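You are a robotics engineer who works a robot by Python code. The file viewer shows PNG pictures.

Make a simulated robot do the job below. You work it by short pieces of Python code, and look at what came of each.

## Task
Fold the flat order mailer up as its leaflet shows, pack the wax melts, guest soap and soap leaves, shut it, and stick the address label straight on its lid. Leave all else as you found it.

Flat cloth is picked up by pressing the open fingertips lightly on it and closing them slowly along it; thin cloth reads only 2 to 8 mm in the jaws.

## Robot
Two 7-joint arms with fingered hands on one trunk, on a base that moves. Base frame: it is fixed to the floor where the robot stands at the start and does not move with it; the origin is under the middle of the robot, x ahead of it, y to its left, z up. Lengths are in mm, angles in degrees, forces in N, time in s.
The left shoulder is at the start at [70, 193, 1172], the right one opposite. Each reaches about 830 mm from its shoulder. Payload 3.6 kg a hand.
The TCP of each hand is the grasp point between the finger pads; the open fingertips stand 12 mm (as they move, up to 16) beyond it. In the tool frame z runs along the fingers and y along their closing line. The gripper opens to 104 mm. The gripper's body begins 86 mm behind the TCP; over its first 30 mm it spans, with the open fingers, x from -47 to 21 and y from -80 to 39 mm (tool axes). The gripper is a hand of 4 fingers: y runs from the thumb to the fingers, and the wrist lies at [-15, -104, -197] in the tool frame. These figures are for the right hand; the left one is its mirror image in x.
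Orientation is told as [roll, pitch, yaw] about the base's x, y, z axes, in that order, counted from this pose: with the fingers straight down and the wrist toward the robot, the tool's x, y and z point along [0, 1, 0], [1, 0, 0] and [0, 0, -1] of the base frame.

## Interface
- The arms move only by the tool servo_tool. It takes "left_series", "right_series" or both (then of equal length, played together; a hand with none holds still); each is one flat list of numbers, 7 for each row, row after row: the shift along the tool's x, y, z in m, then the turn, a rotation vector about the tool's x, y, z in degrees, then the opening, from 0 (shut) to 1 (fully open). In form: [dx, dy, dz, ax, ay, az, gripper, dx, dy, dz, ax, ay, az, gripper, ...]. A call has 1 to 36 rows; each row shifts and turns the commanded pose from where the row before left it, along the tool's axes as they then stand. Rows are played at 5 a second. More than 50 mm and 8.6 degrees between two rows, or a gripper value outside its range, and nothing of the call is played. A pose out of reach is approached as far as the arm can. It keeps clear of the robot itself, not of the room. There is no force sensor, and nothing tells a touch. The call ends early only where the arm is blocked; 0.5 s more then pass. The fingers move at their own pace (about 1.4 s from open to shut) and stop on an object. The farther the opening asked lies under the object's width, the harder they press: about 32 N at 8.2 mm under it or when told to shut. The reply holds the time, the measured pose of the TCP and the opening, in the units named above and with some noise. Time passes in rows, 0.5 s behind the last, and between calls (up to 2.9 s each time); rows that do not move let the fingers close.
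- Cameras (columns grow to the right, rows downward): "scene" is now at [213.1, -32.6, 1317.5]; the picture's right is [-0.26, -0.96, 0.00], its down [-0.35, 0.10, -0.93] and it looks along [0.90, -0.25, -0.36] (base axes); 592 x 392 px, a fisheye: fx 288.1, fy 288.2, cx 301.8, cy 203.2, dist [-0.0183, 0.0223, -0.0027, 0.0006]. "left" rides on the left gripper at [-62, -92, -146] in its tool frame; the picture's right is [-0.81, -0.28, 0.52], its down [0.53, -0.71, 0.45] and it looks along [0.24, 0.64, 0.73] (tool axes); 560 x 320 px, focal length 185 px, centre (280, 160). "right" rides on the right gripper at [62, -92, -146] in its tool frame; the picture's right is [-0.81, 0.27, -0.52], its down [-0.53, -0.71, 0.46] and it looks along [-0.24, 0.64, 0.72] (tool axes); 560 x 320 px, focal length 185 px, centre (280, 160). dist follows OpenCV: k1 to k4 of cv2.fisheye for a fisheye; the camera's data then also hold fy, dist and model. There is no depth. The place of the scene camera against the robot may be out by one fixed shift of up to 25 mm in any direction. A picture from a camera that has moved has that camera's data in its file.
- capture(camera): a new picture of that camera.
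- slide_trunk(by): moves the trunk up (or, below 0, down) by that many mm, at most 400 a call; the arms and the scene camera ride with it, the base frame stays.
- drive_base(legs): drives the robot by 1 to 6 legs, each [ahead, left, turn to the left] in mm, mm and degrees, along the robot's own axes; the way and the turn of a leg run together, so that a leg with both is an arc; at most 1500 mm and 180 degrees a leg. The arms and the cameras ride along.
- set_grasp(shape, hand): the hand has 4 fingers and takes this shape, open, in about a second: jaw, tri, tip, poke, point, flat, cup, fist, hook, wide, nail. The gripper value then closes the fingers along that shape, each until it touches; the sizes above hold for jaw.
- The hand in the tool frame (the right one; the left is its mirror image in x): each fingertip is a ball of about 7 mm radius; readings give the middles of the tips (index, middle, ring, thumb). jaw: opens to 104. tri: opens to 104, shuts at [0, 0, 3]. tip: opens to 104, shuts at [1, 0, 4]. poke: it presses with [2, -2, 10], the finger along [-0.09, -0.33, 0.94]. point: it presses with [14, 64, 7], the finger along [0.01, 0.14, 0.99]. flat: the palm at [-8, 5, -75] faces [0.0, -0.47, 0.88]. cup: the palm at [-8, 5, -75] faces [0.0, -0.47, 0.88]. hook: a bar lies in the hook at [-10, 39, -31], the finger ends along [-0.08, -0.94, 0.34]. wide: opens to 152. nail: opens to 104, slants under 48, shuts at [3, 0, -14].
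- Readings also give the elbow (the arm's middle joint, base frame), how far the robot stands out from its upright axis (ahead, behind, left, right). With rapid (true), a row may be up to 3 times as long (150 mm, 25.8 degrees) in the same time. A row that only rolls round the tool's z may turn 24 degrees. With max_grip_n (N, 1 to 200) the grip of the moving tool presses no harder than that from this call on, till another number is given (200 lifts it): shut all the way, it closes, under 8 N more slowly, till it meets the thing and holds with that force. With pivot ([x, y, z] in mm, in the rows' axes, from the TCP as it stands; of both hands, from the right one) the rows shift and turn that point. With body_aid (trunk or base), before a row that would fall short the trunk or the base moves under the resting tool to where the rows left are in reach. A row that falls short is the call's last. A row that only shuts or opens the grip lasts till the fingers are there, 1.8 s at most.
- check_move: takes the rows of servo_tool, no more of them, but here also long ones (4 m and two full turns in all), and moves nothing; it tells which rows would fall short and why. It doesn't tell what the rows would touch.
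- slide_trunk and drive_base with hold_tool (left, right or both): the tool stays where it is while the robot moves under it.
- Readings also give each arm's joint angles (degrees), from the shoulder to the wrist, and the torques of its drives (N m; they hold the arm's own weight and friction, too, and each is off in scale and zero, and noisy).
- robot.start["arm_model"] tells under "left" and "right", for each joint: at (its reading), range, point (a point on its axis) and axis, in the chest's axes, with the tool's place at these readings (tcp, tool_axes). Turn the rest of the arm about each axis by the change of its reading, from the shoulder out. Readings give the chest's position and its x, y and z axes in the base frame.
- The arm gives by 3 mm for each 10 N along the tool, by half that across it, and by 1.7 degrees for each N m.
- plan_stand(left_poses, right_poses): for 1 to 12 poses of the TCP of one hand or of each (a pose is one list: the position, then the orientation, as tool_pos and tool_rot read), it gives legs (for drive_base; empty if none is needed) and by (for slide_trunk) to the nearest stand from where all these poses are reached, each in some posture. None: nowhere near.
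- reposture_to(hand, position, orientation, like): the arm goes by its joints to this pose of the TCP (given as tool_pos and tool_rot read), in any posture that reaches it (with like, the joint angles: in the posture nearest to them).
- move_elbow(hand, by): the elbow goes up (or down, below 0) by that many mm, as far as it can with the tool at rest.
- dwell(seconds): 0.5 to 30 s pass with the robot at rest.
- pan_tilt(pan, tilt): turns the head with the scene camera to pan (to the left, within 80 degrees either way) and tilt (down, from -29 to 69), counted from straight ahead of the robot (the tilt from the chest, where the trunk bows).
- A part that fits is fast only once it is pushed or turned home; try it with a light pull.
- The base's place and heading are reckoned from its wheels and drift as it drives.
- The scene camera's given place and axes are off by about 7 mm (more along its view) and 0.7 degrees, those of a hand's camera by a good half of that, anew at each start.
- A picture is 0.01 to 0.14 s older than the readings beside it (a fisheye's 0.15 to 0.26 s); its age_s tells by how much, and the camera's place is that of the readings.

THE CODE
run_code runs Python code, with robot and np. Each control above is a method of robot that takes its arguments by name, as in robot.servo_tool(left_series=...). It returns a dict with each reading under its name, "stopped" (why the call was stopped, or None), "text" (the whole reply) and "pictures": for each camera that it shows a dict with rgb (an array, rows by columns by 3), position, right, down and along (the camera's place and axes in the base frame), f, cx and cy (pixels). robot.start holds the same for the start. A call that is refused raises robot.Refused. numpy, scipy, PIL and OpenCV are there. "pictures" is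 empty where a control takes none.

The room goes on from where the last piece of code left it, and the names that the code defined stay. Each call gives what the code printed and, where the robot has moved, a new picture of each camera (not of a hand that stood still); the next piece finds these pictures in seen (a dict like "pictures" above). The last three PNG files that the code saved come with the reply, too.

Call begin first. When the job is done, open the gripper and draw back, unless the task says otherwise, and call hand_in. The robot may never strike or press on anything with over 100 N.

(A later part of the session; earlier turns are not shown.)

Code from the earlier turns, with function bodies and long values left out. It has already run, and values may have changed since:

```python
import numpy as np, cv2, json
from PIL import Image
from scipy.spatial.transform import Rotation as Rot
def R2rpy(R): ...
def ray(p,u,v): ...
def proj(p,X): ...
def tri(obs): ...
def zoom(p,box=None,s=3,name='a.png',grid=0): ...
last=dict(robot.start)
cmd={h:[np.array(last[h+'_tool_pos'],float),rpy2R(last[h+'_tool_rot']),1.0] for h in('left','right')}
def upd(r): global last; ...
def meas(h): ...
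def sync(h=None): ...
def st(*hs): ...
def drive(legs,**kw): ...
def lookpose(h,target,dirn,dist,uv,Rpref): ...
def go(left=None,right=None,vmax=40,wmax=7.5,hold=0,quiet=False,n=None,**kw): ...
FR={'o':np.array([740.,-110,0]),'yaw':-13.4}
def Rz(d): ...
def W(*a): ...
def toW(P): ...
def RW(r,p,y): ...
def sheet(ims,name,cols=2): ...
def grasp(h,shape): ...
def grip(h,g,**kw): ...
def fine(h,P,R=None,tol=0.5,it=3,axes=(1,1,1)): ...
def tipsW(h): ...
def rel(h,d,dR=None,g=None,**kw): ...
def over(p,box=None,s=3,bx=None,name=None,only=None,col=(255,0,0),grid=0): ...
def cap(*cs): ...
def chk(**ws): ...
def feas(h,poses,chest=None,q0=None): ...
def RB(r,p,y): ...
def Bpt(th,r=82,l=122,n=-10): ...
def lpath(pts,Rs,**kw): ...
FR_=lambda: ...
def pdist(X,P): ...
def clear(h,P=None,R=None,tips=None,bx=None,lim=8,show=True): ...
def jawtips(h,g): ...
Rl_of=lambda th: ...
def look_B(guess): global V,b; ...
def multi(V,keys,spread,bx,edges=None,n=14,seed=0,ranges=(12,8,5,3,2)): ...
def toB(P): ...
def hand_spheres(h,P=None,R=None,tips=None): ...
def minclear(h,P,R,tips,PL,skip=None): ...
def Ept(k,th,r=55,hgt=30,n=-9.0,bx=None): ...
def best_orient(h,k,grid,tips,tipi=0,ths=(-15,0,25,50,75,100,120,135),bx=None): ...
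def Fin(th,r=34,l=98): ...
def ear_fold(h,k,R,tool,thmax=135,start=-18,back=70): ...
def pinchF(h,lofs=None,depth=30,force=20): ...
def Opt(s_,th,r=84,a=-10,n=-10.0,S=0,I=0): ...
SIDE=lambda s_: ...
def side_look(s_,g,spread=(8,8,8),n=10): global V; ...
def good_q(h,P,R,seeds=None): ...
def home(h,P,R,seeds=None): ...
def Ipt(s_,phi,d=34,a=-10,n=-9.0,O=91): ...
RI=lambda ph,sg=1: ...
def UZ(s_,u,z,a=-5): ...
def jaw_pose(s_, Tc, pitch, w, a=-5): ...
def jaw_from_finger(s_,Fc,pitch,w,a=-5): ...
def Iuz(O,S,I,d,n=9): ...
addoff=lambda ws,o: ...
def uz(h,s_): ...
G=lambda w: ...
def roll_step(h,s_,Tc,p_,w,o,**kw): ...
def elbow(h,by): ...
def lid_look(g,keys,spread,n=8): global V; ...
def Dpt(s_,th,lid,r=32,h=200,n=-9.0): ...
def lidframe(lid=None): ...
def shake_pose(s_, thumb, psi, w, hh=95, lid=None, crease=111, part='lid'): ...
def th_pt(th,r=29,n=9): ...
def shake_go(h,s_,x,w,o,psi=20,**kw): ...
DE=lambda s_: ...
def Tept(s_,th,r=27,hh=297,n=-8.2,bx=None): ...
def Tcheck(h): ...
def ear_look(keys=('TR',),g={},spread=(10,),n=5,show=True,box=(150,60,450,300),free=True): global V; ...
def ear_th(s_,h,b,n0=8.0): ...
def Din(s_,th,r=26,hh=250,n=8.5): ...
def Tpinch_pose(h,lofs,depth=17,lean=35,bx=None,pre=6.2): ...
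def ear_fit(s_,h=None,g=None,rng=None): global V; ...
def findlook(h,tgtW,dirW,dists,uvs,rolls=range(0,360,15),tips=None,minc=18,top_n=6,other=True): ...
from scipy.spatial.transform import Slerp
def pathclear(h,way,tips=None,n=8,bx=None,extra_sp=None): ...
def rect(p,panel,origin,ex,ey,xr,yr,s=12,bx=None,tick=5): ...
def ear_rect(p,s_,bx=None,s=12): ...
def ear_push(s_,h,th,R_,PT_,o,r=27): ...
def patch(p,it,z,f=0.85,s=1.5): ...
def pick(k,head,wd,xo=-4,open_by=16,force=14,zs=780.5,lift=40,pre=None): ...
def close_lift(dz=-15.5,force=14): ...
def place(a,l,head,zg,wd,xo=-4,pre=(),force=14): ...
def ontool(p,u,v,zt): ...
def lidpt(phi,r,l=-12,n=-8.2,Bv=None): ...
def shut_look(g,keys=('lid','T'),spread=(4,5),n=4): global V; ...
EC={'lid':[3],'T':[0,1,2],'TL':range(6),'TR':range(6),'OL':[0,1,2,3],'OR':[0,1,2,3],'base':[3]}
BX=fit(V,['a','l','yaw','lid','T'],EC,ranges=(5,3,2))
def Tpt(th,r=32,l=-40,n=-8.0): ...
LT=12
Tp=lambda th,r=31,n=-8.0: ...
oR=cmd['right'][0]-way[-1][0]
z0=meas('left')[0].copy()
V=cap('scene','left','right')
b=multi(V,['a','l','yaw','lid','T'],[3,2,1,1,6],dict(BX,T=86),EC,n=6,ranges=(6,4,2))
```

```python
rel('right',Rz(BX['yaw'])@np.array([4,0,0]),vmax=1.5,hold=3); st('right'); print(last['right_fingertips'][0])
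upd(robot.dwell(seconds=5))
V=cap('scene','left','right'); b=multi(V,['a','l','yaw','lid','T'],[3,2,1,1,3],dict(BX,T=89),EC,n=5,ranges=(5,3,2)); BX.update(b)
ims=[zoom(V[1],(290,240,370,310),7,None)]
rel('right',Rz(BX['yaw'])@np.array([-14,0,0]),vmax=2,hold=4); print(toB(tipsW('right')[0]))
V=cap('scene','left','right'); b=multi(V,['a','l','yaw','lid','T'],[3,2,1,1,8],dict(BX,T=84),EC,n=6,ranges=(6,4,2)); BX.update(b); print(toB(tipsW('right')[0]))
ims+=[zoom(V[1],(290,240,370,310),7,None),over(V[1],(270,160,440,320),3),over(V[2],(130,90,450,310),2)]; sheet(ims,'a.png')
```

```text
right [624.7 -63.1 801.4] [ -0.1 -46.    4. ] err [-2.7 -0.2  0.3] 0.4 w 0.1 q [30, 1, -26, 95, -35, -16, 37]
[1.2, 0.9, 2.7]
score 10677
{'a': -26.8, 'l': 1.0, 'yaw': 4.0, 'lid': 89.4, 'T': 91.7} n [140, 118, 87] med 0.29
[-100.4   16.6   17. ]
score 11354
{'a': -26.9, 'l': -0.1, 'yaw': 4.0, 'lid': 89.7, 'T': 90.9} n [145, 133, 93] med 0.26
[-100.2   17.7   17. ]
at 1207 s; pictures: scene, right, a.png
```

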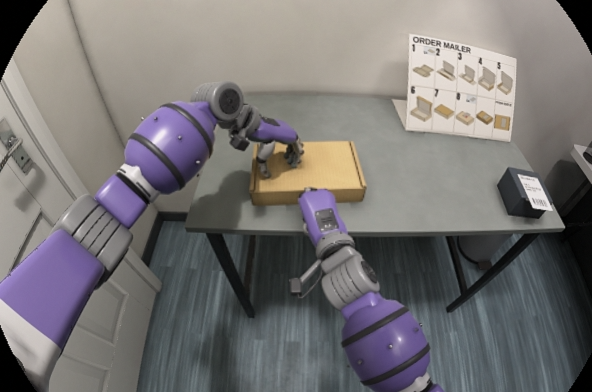

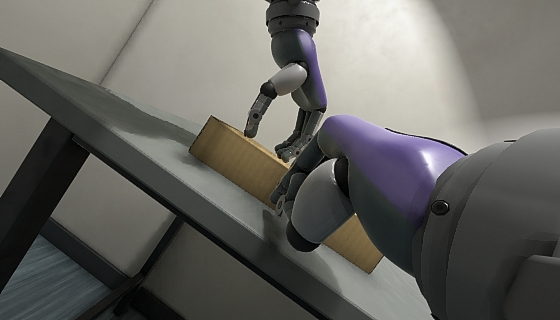

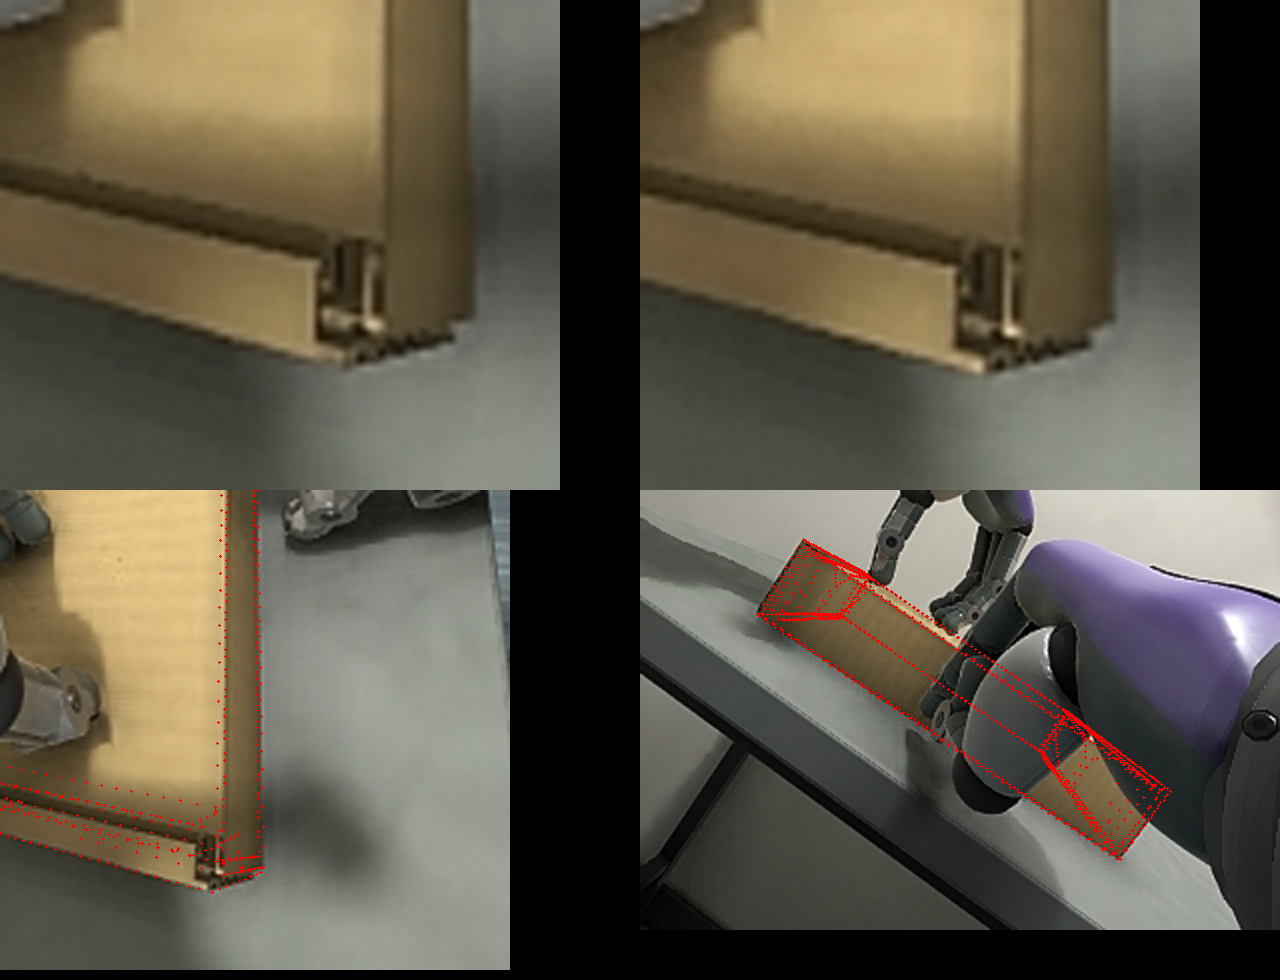

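```python
way=[(cmd['right'][0]+Rz(FR['yaw'])@np.array([-15,-20,45.]),None,None),(W(-70,-230,930),RW(0,-25,15),None)]
way[0]=(way[0][0],cmd['right'][1],None)
pathclear('right',way); assert chk(right=way); go(right=way,vmax=18,quiet=True)
for i in range(3):
    rel('left',(0,0,6),vmax=2,hold=1); print(toB(tipsW('left'))[:,2], meas('left')[0]-cmd['left'][0])
rel('left',(0,0,25),vmax=6,hold=1)
upd(robot.dwell(seconds=3))
go(left=(W(-30,200,900),RW(0,-15,-50),None),vmax=18,hold=3,quiet=True)
V=cap('scene','left','right'); b=multi(V,['a','l','yaw','lid','T'],[2,2,1,1,3],BX,EC,n=5,ranges=(5,3,2)); BX.update(b)
sheet([zoom(V[0],(230,125,390,225),5,None),zoom(V[1],(290,40,490,240),3,None),zoom(V[2],(0,40,260,240),3,None),over(V[0],(230,125,390,225),5)],'a.png')
```

```text
right box/table/other: [[(13.6, 'T'), 18, 74], [(31.3, 'T'), 67, 93]]
every row is in reach
[53.7 53.3 58.7 54.1] [ 1.5 -0.2  3.7]
[55.9 55.3 59.7 54.9] [ 1.9 -0.8 -1.2]
[61.5 60.9 65.3 60.5] [-0.4  0.3 -1.6]
score 18247
{'a': -24.7, 'l': 1.1, 'yaw': 4.1, 'lid': 89.4, 'T': 88.5} n [186, 203, 215] med 0.31
at 1222 s; pictures: scene, right, left, a.png
```

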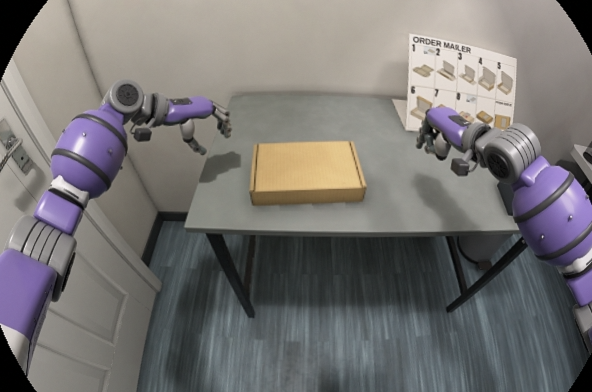

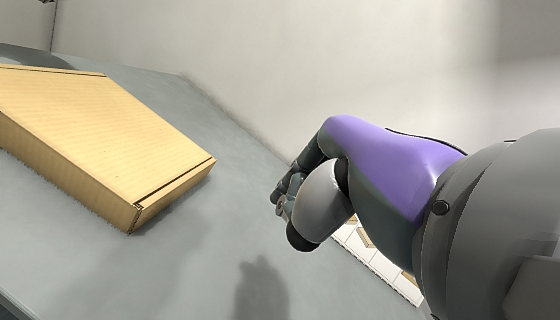

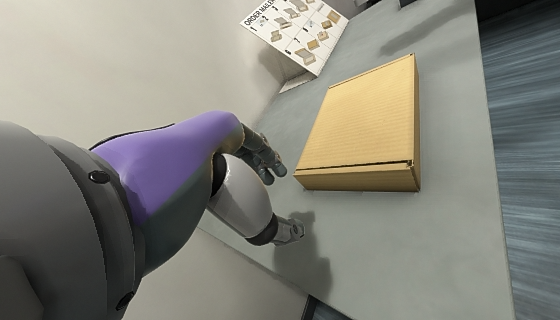

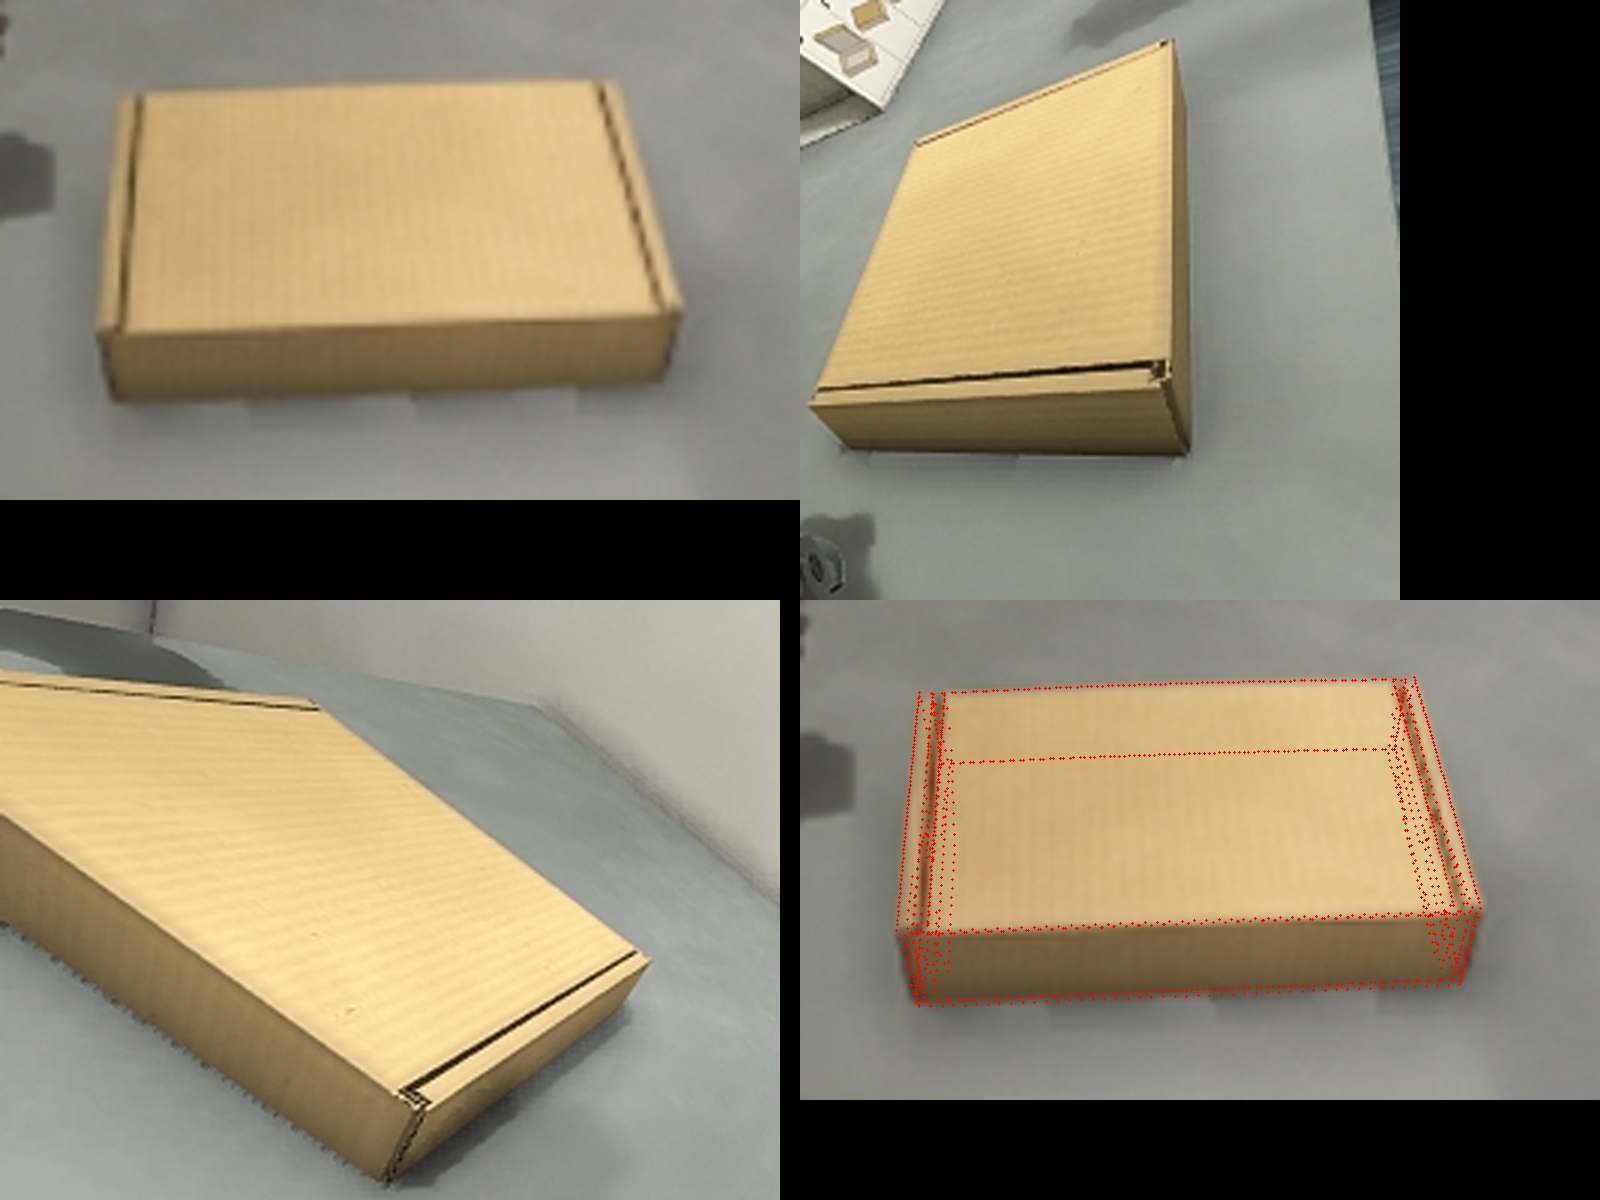

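```python
BXshut=dict(BX)
wl=[(W(-130,250,1000),RW(0,-15,-20),0.3)]; wr=[(W(-110,-290,1010),RW(10,-10,10),None)]
assert chk(left=wl,right=wr); go(left=wl,right=wr,vmax=25,quiet=True)
grasp('right','jaw'); grip('right',0.3,hold=2); elbow('left',-80); elbow('right',-60)
pb=toW([*last['robot x, y, heading'][:2],0]); print(pb)
drive([[-660-pb[0],-330-pb[1],0]])
upd(robot.pan_tilt(pan=-10,tilt=48)); sync()
V=cap('scene','left','right'); b=multi(V,['a','l','yaw'],[5,5,2],BX,EC,n=4); BX.update(b)
zoom(V[0],(290,40,520,270),4,'a.png',grid=20); st()
```

```text
every row is in reach
left [56, 38, -1, 114, 50, -84, 1]
right [64, 46, -8, 105, 58, -81, 13]
[-686.8   -6.     0. ]
base [25.6, -277.0, -12.1] [632.0, 260.0, 459.0, 488.0]
score 13478
{'a': -23.6, 'l': 1.7, 'yaw': 4.3} n [262, 103, 138] med 0.5
left [ 623.2 -140.1  999.2] [  0.2 -14.7 -32. ] err [0. 0. 0.] 0.0 w 31.8 q [56, 38, -1, 115, 50, -84, 2]
right [ 529.  -674.8 1009.1] [ 10.  -10.2  -2. ] err [0. 0. 0.] 0.0 w 31.1 q [64, 46, -8, 105, 58, -81, 13]
at 1234 s; pictures: scene, right, left, a.png
```

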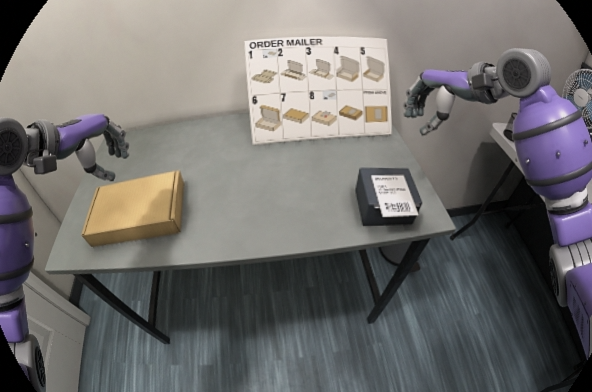

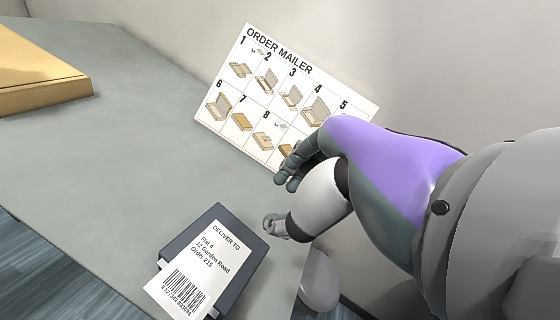

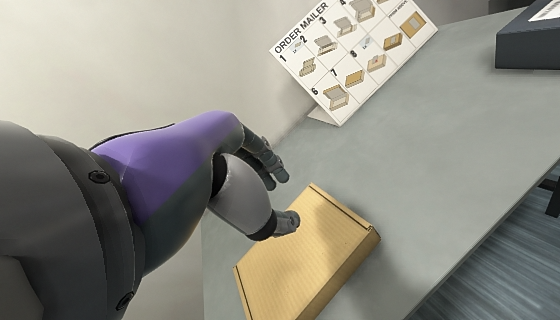

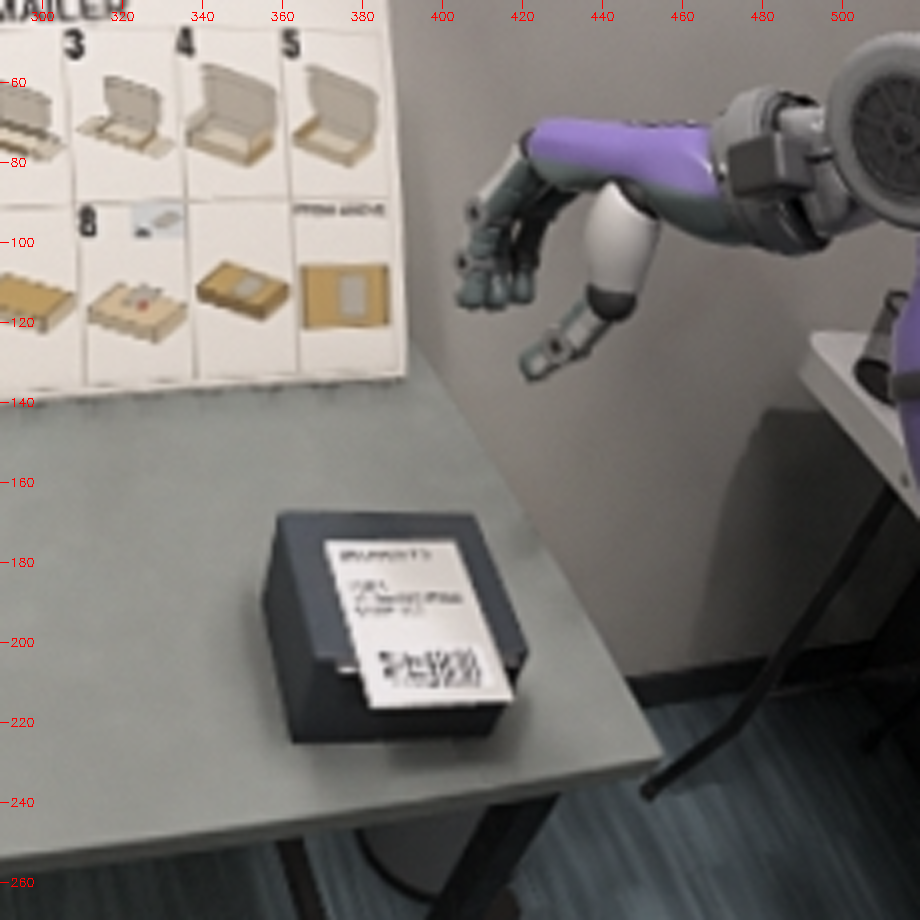

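```python
Vs=V[0]; Vr=V[2]
# leaflet plane from two views
cs=[((249,144),(195,118)),((245,38),(247,22)),((387,38),(380,109))]
LP=[tri([(Vs,*a),(Vr,*b)]) for a,b in cs]; print([(toW(x),r) for x,r in LP])
A,B_,C=[toW(x) for x,r in LP]; nL=np.cross(B_-A,C-B_); nL/=np.linalg.norm(nL); nL*=-np.sign(nL[0]); print(nL)
def onplane(p,u,v,A,n):
    o,d=ray(p,u,v); o=toW(o); d=d@Rz(FR['yaw']); return o+d*((A-o)@n)/(d@n)
tgL=onplane(Vs,352,114,A,nL); print(tgL)
for uv in((150,150),(130,130),(170,120)):
    for Rp_ in (RW(0,-20,-30),RW(-20,-20,-20)):
        P,R=lookpose('right',W(tgL),Rz(FR['yaw'])@np.array([1,0,-0.45]),230,uv,Rp_)
        sp=hand_spheres('right',P,R); X=toW(sp[:,:3]); print(uv,toW(P),R2rpy(R),'leaflet',round((((X-A)@nL)-sp[:,3]).min()),'lowest',round((X[:,2]-sp[:,3]).min()),X[(X[:,2]-sp[:,3]).argmin()],feas('right',[(P,R)]))
```

```text
[(array([ 208.5, -288.4,  771.2]), [0.5, 0.5]), (array([ 334.7, -303.2, 1050.3]), [3.2, 3.2]), (array([ 341.3, -723.8, 1044.3]), [1.3, 1.3])]
[-0.9 -0.   0.4]
[ 241.  -601.6  828. ]
(150, 150) [ 156.4 -710.8  846.6] [ 12.8 -35.2 -43.8] leaflet 65 lowest 823 [ 141.1 -701.4  829.9] [(5.9, [90, 17, -43, 12, -48, -11, 111])]
(150, 150) [ 169.5 -711.3  875.9] [ -5.1 -41.1 -25.8] leaflet 65 lowest 851 [ 153.5 -708.5  857.5] [(6.7, [94, 18, -61, 12, -58, -11, 121])]
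(130, 130) [ 142.  -722.3  841.8] [  9.  -32.9 -46.3] leaflet 76 lowest 819 [ 126.4 -712.1  825.9] [(0.4, [88, 18, -37, 18, -32, -19, 88])]
(130, 130) [ 156.4 -725.3  874. ] [ -7.7 -39.4 -29.6] leaflet 76 lowest 849 [ 140.  -721.4  856.2] [(0.6, [91, 18, -48, 16, -43, -17, 94])]
(170, 120) [ 147.8 -705.2  827.6] [  8.1 -27.4 -38.9] leaflet 62 lowest 806 [ 129.7 -696.5  813.5] [(8.0, [91, 16, -24, 11, -13, -11, 54])]
(170, 120) [ 161.  -712.   856.9] [ -8.9 -32.4 -23.2] leaflet 62 lowest 834 [ 142.3 -709.6  841.3] [(8.5, [92, 15, -23, 11, -27, -9, 49])]
at 1234 s; pictures: none, as the robot has not moved
```

```python
P,R=lookpose('right',W(tgL),Rz(FR['yaw'])@np.array([1,0,-0.8]),280,(130,130),RW(0,-20,-30))
sp=hand_spheres('right',P,R); X=toW(sp[:,:3]); print(toW(P),R2rpy(R),'leaflet',round((((X-A)@nL)-sp[:,3]).min()),'lowest',round((X[:,2]-sp[:,3]).min()),X[(X[:,2]-sp[:,3]).argmin()],feas('right',[(P,R)]))
way=[(P+np.array([0,0,70.]),R,None),(P,R,None)]
assert chk(right=way); go(right=way,vmax=22,hold=3); print(toW(last['right_elbow']))
p=cap('right')
ex=(C-B_)/np.linalg.norm(C-B_); ey=np.cross(nL,ex); ey*=np.sign(ey[2])
def rectW(p,o,ex,ey,xr,yr,s):
    xs=np.arange(xr[0],xr[1],1/s); ys=np.arange(yr[1],yr[0],-1/s); X,Y=np.meshgrid(xs,ys)
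    Q=o+X.ravel()[:,None]*ex+Y.ravel()[:,None]*ey
    uv=np.nan_to_num(proj(p,W(Q)),nan=-10).astype(np.float32).reshape(*X.shape,2)
    return cv2.remap(np.ascontiguousarray(p['rgb']),uv[...,0],uv[...,1],cv2.INTER_CUBIC)
Image.fromarray(rectW(p,tgL,ex,ey,(-140,140),(-70,100),5)).save('a.png')
```

```text
[ 109.5 -722.3  897.3] [  0.5 -20.6 -42.5] leaflet 125 lowest 879 [  90.4 -712.   885.7] [(0.0, [83, 25, -26, 48, 1, -49, 42])]
every row is in reach
right [ 689.9 -823.2  898.7] [  0.5 -20.8 -42.4] err [-1.   0.8  1.4] 0.2 w 31.0 q [82, 24, -23, 49, -1, -50, 41]
[-333.2 -639.4 1028.2]
at 1238 s; pictures: scene, right, a.png
```

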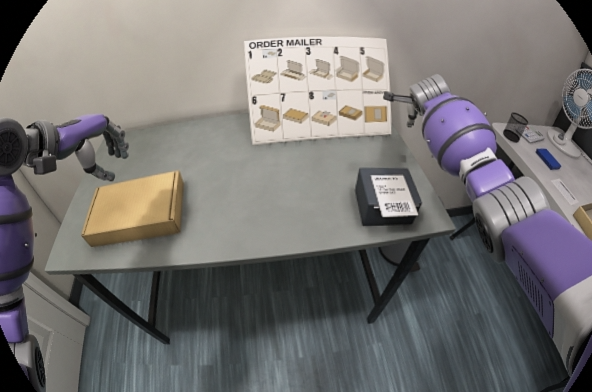

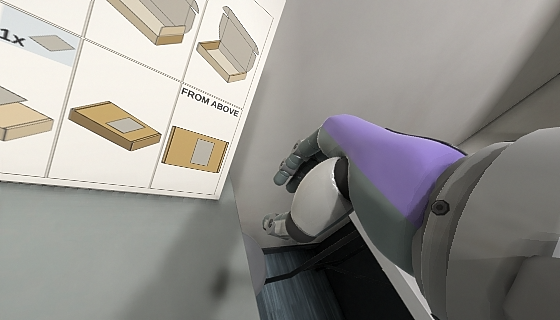

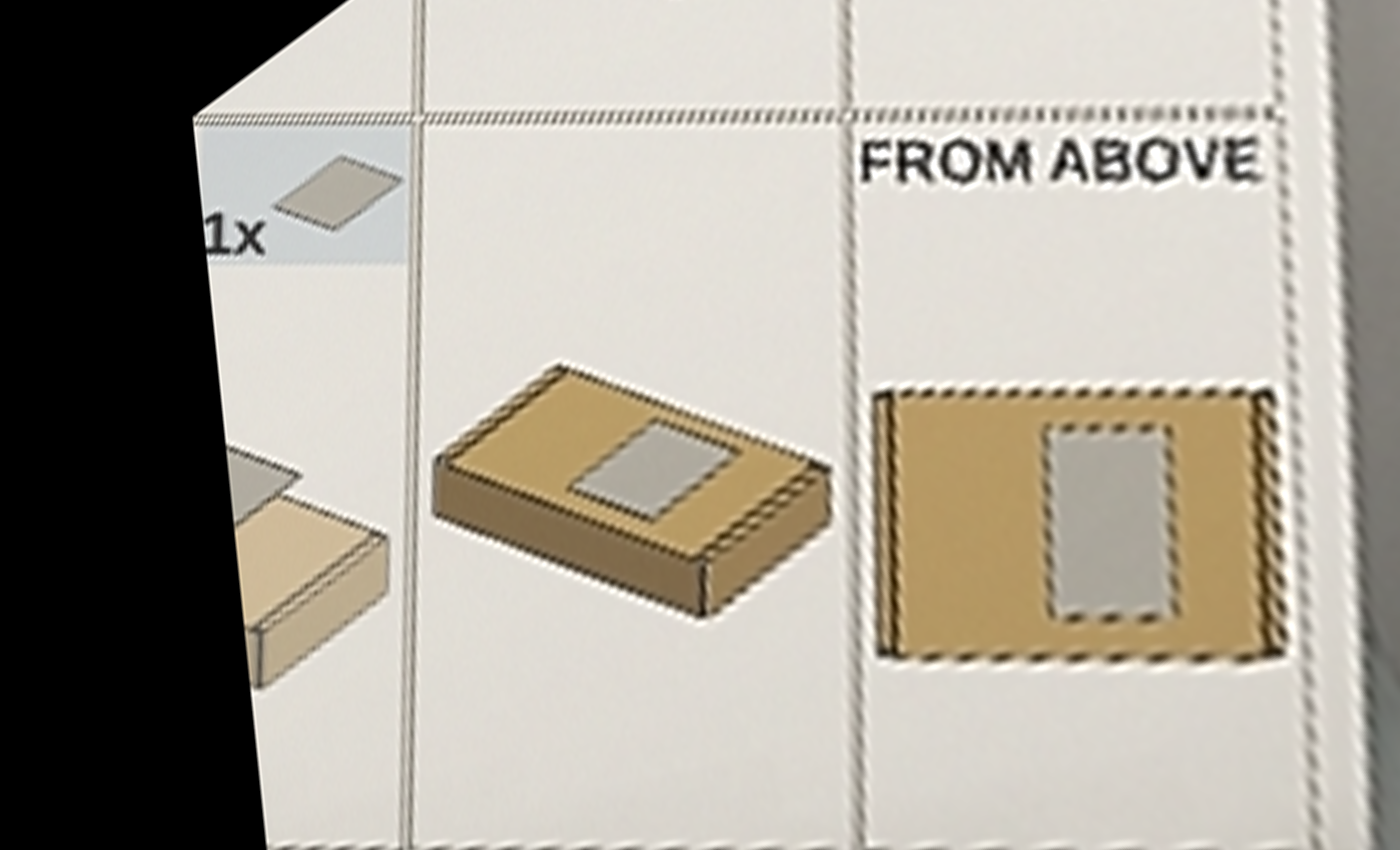

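```python
way=[(P+np.array([0,0,90.]),R,None),(W(-70,-670,960),RW(5,-5,5),None)]
assert chk(right=way); go(right=way,vmax=22,hold=3,quiet=True)
VL=[Vs,Vr,cap('right')]
# left hand camera from the left side
Pl,Rl_=lookpose('left',W(-120,-570,865),Rz(FR['yaw'])@np.array([0.15,-1,-0.12]),190,(440,150),RW(20,-30,-40))
sp=hand_spheres('left',Pl,Rl_); X=toW(sp[:,:3]); print(toW(Pl),R2rpy(Rl_),'lowest',round((X[:,2]-sp[:,3]).min()),'rightmost',round((X[:,1]-sp[:,3]).min()),feas('left',[(Pl,Rl_)]))
sheet([zoom(VL[2],(60,110,300,320),4,None,grid=20)],'a.png',cols=1)
```

```text
every row is in reach
[  -5.7 -500.2  880.4] [-15.  -57.3 -58.2] lowest 842 rightmost -522 [(0.1, [82, 3, -74, 43, 16, 29, 46])]
at 1241 s; pictures: scene, right, a.png
```

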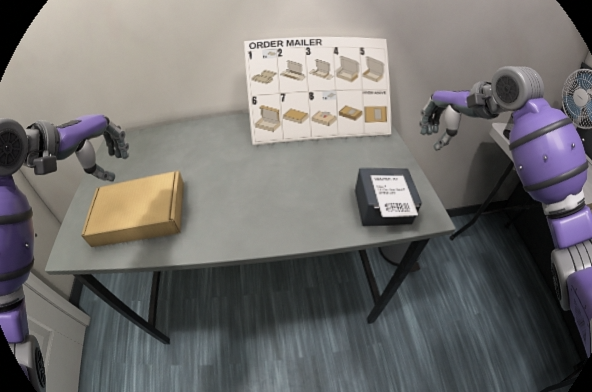

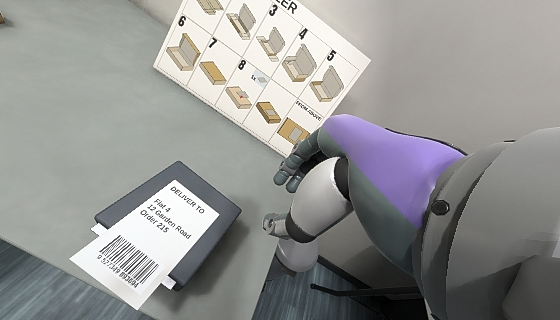

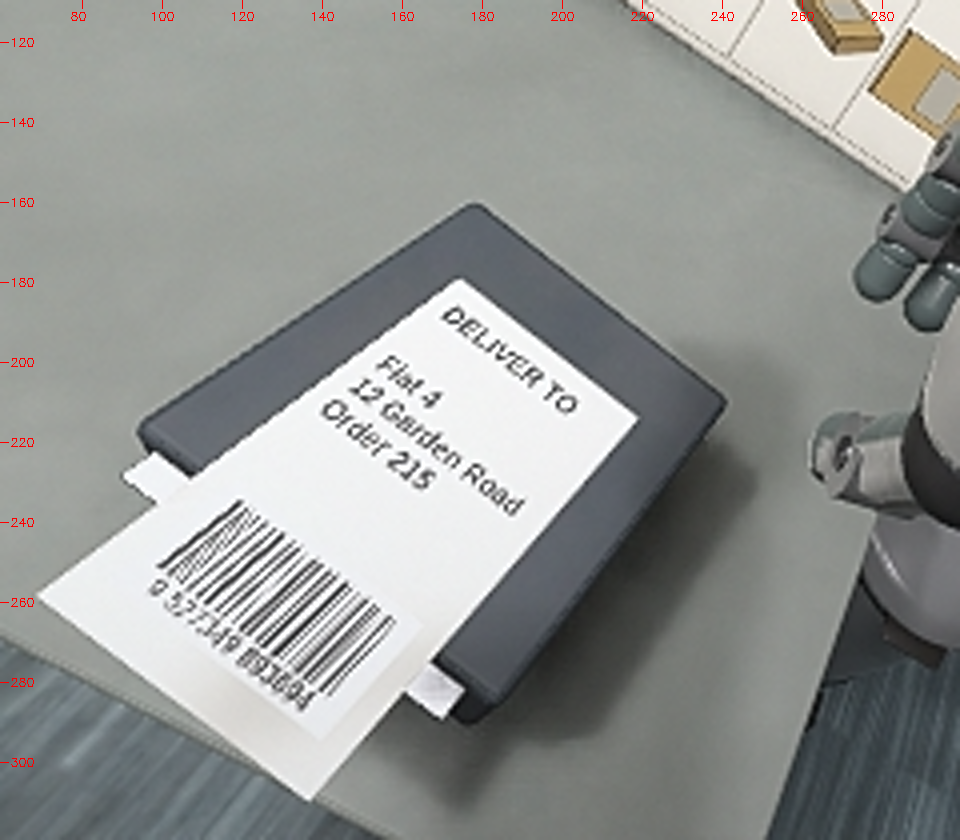

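```python
zl=lambda x,y:(60+x/4-.5,110+y/4-.5); zs_=lambda x,y:(290+x/4-.5,40+y/4-.5)
cor={'BL':((460,278),(326,541)),'BR':((638,419),(453,542)),'FR':((309,802),(512,700)),'FL':((37,596),(370,708)),
     'dBL':((474,202),(279,513)),'dBR':((729,401),(474,515)),'dFL':((138,430),(316,657))}
LC={}
for k,(a_,b_) in cor.items():
    X,r=tri([(VL[2],*zl(*a_)),(Vs,*zs_(*b_))]); LC[k]=toW(X); print(k,LC[k],r)
Pl,Rl_=lookpose('left',W(-130,-570,865),Rz(FR['yaw'])@np.array([0.05,-1,-0.10]),240,(440,150),RW(20,-30,-40))
sp=hand_spheres('left',Pl,Rl_); X=toW(sp[:,:3]); print(toW(Pl),R2rpy(Rl_),'lowest',round((X[:,2]-sp[:,3]).min()),'rightmost',round((X[:,1]-sp[:,3]).min()),feas('left',[(Pl,Rl_)]))
way=[(W(-60,-250,1000),RW(0,-35,-40),None),(Pl+np.array([0,0,50.]),Rl_,None),(Pl,Rl_,None)]
pathclear('left',way); chk(left=way)
```

```text
BL [ -57.7 -552.4  858.3] [0.4, 0.4]
BR [ -65.7 -627.5  856.3] [0.0, 0.0]
FR [-178.9 -613.9  856.7] [0.6, 0.6]
FL [-170.4 -538.4  855.8] [0.1, 0.1]
dBL [ -29.  -534.8  855. ] [0.3, 0.3]
dBR [ -41.9 -652.   853.7] [0.8, 0.8]
dFL [-134.7 -522.6  854.6] [0.3, 0.3]
[ -11.7 -461.4  879.5] [-19.5 -56.7 -59.9] lowest 840 rightmost -484 [(0.1, [68, -16, 11, 42, 81, -60, -93])]
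left box/table/other: [[(99, None), 99, 361], [(99, None), 99, 174], [(89.3, 'OR'), 59, 175]]
every row is in reach
at 1241 s; pictures: scene
```

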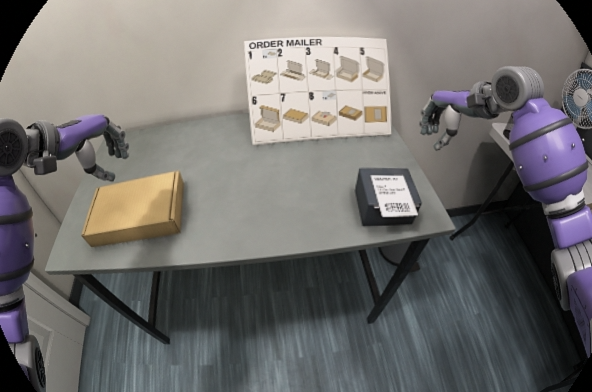

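```python
go(left=way,vmax=25,hold=3)
pl=cap('left'); VL.append(pl)
uv=proj(pl,W(np.array([LC['FL'],LC['BL'],LC['FR'],LC['dFL']]))); print(uv)
zoom(pl,(340,70,540,270),5,'a.png',grid=20)
```

```text
left [ 629.  -543.   880.6] [-19.7 -56.5 -59.8] err [0.3 0.2 1.1] 0.3 w 31.8 q [69, -4, -23, 43, 116, -46, -94]
[[524.4 149.5]
 [367.8 182.4]
 [513.1 135.9]
 [458.2 171.2]]
at 1247 s; pictures: scene, left, a.png
```

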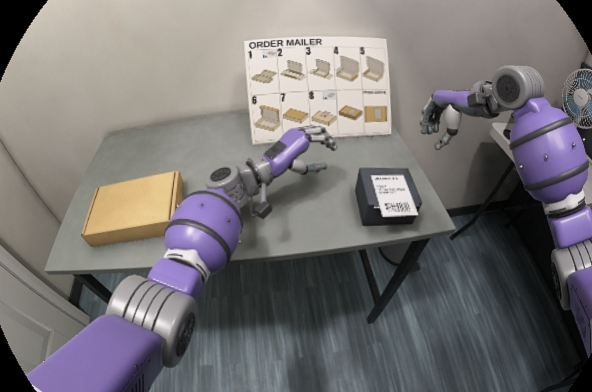

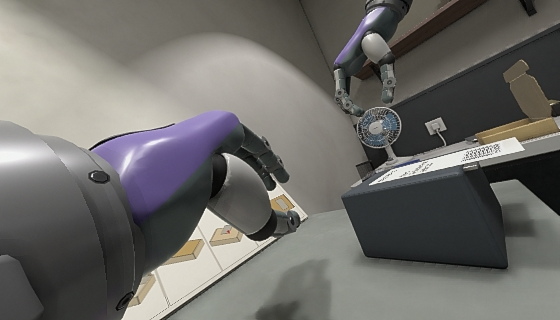

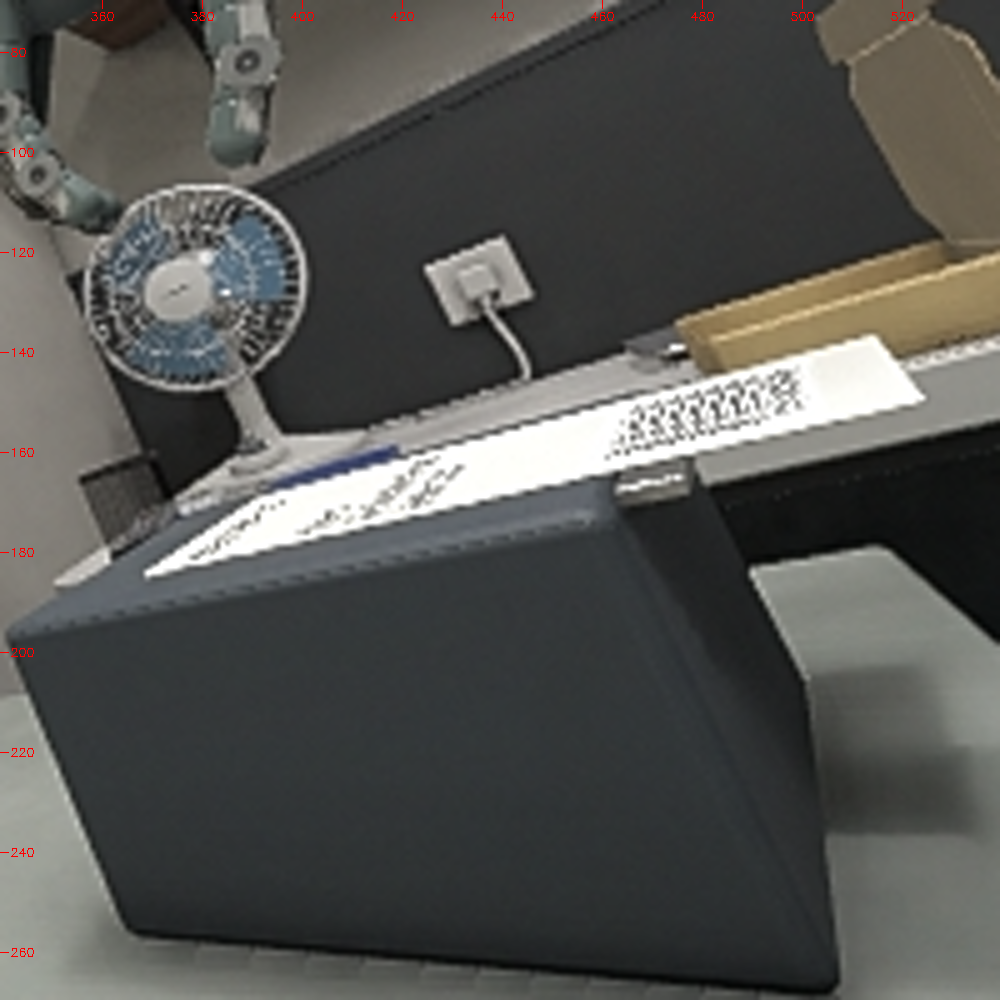

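```python
drive([[-60,0,0]])
grasp('right','tri'); grip('right',G(26),hold=3,max_grip_n=200); print(last['right_fingertips'],last['right_gripper_width'])
LA=-7.0; LF=(LC['FL']+LC['FR'])/2; LF[2]=856.4
Rg=RW(0,-90,LA); ptool=np.array([-2,-0.5,3.5])
def Lp(d,dz=0): return W(LF+Rz(LA)@np.array([d,0,dz]))-Rg@ptool
way=[(W(-90,-620,990),RW(0,-45,0),None),(W(-110,-590,970),Rg,None),(Lp(-35,70),Rg,None),(Lp(-35),Rg,None),(Lp(11),Rg,None)]
print(feas('right',[w[:2] for w in way])); pathclear('right',way); chk(right=way)
DP=np.array([LC['FL'],LC['FR'],LC['dBR'],LC['dBL']]); DP[:,2]=857
def dispclear(h,way,n=8):
    p,R=cmd[h][0],cmd[h][1]; out=[]
    for w in way:
        sl=Slerp([0,1],Rot.from_matrix([R,w[1]])); m=999
        for t in np.linspace(0,1,n+1)[1:]:
            sp=hand_spheres(h,p*(1-t)+w[0]*t,sl(t).as_matrix()); m=min(m,(pdist(toW(sp[:,:3]),DP)-sp[:,3]).min())
        out.append(round(m)); p,R=w[0],w[1]
    print('label/dispenser top',out)
dispclear('right',way)
```

```text
base [-32.8, -266.8, -11.9] [690.0, 260.0, 260.0, 489.0]
[[8.3, 21.3, 4.8], [-8.1, 19.8, 4.4], [-25.3, -7.9, -54.9], [0.2, -20.8, 2.9]] 28.1
[(0.0, [41, 26, 3, 114, 17, -45, 12]), (0.0, [31, 5, 5, 92, 8, 31, -5]), (0.0, [13, 2, 5, 102, 8, 40, -5]), (0.0, [16, 3, 4, 85, 7, 53, -4]), (0.0, [25, 4, 3, 77, 7, 53, -4])]
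right box/table/other: [[(99, None), 99, 150], [(99, None), 98, 115], [(99, None), 99, 117], [(99, None), 57, 150], [(99, None), 34, 119]]
every row is in reach
label/dispenser top [101, 48, 45, 29, 13]
at 1251 s; pictures: scene, right, left
```

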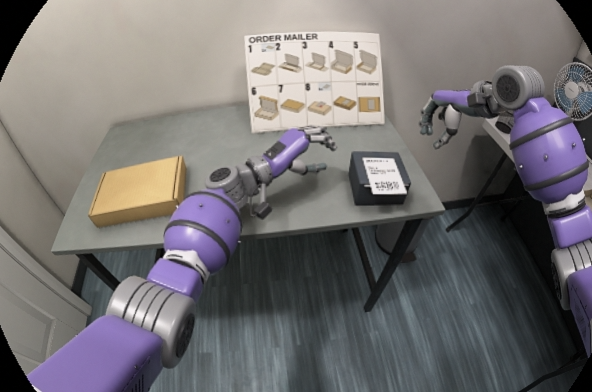

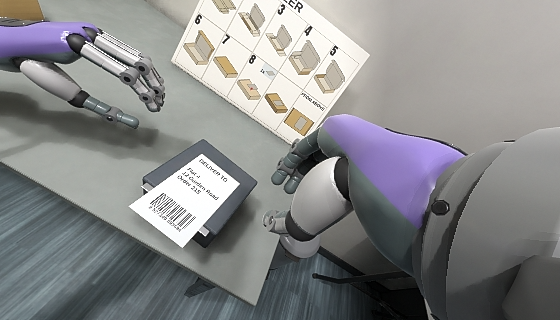

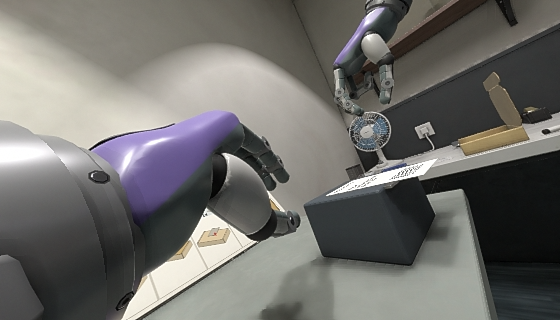

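```python
V0=cap('scene','left','right')
ptool=np.array([0,-0.3,3.7])
way=[(W(-90,-620,990),RW(0,-45,0),None),(W(-110,-590,970),Rg,None),(Lp(-35,70),Rg,None),(Lp(-35),Rg,None)]
go(right=way,vmax=20,wmax=6,hold=2); fine('right',Lp(-30),Rg); st('right')
V=cap('scene','left','right')
def drawW(p,pts,box,s,col=(255,0,0),close=True):
    o=zoom(p,box,s,None); pts=np.array(pts)
    for i in range(len(pts)-(0 if close else 1)):
        for u,v in proj(p,W(np.linspace(pts[i],pts[(i+1)%len(pts)],20))):
            if np.isfinite(u) and abs(u)<3000 and abs(v)<3000: cv2.circle(o,(int(round((u-box[0]+.5)*s-.5)),int(round((v-box[1]+.5)*s-.5))),1,col,-1)
    return o
LQ=np.array([LC[k] for k in('FL','FR','BR','BL')]); LQ[:,2]=856.4
sheet([drawW(V0[2],LQ,(115,135,245,265),4),drawW(V[1],LQ,(320,110,520,240),4),drawW(V[0],LQ,(340,130,440,230),5),drawW(V[2],LQ,(200,90,360,220),4)],'a.png')
```

```text
right [ 406.9 -604.9  858.4] [-90.2 -89.7  71. ] err [-1.4  2.6  1.7] 0.4 w 27.8 q [16, 5, 1, 86, 12, 54, -7]
right [ 412.7 -608.8  856.6] [-87.6 -89.6  68.3] err [ 0.6  0.3 -0.4] 0.3 w 27.8 q [17, 9, -3, 85, 18, 54, -12]
at 1259 s; pictures: scene, right, a.png
```

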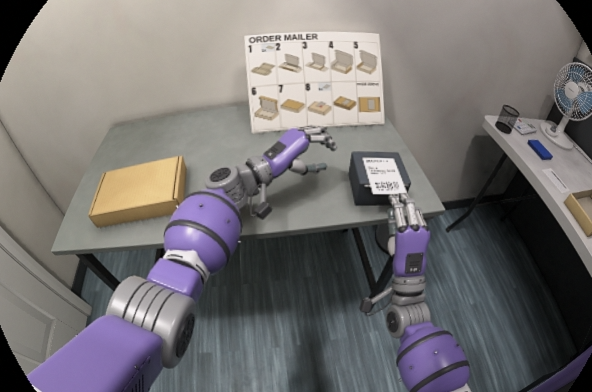

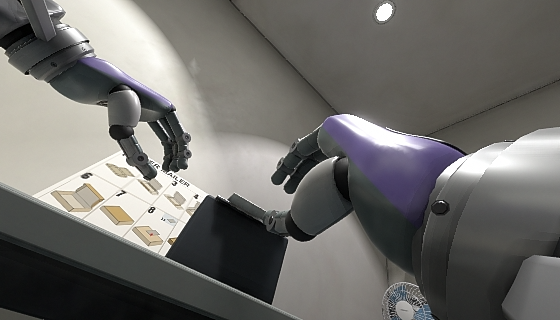

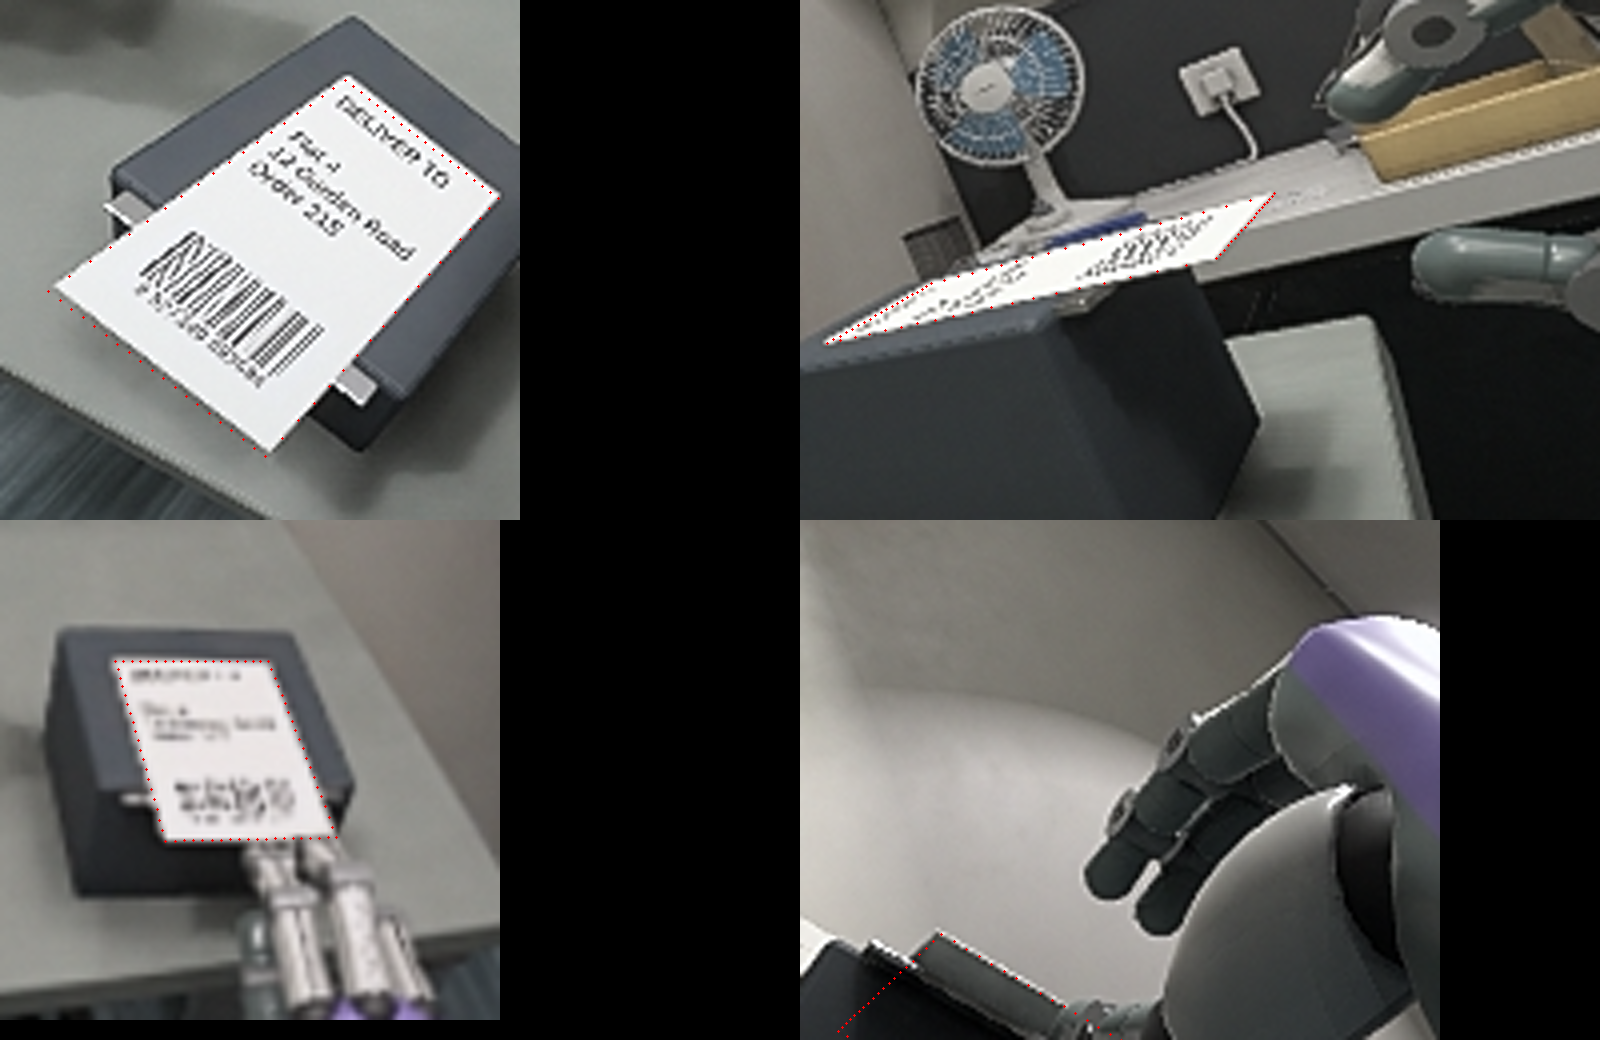

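```python
oG=cmd['right'][0]-Lp(-30)
go(right=(Lp(12.5)+oG,None,None),vmax=6,hold=1,quiet=True); fine('right',Lp(12.5),Rg,tol=0.5); print(tipsW('right'))
go(right=(None,None,G(8)),n=4,hold=1,quiet=True,max_grip_n=12); print(tipsW('right')[:,2])
go(right=(None,None,0.0),n=3,hold=6,quiet=True); print(tipsW('right'),last['right_fingertips'],last['right_gripper_width'])
V=cap('scene','left','right')
sheet([drawW(V[1],LQ,(320,110,520,240),4),drawW(V[0],LQ,(340,130,440,230),5),drawW(V[2],LQ,(200,110,360,240),4)],'a.png')
```

```text
[[-158.3 -569.1  877.6]
 [-160.7 -585.3  876.1]
 [-221.5 -595.3  848.2]
 [-161.  -576.9  835.5]]
[868.  867.4 848.2 844.9]
[[-159.3 -568.7  862.3]
 [-161.4 -586.5  861.2]
 [-229.8 -593.6  849.9]
 [-162.3 -577.7  851.5]] [[8.7, 6.0, 3.6], [-9.2, 4.9, 3.6], [-24.5, -6.2, -63.5], [-0.6, -4.8, 1.6]] 0.2
at 1267 s; pictures: scene, right, a.png
```

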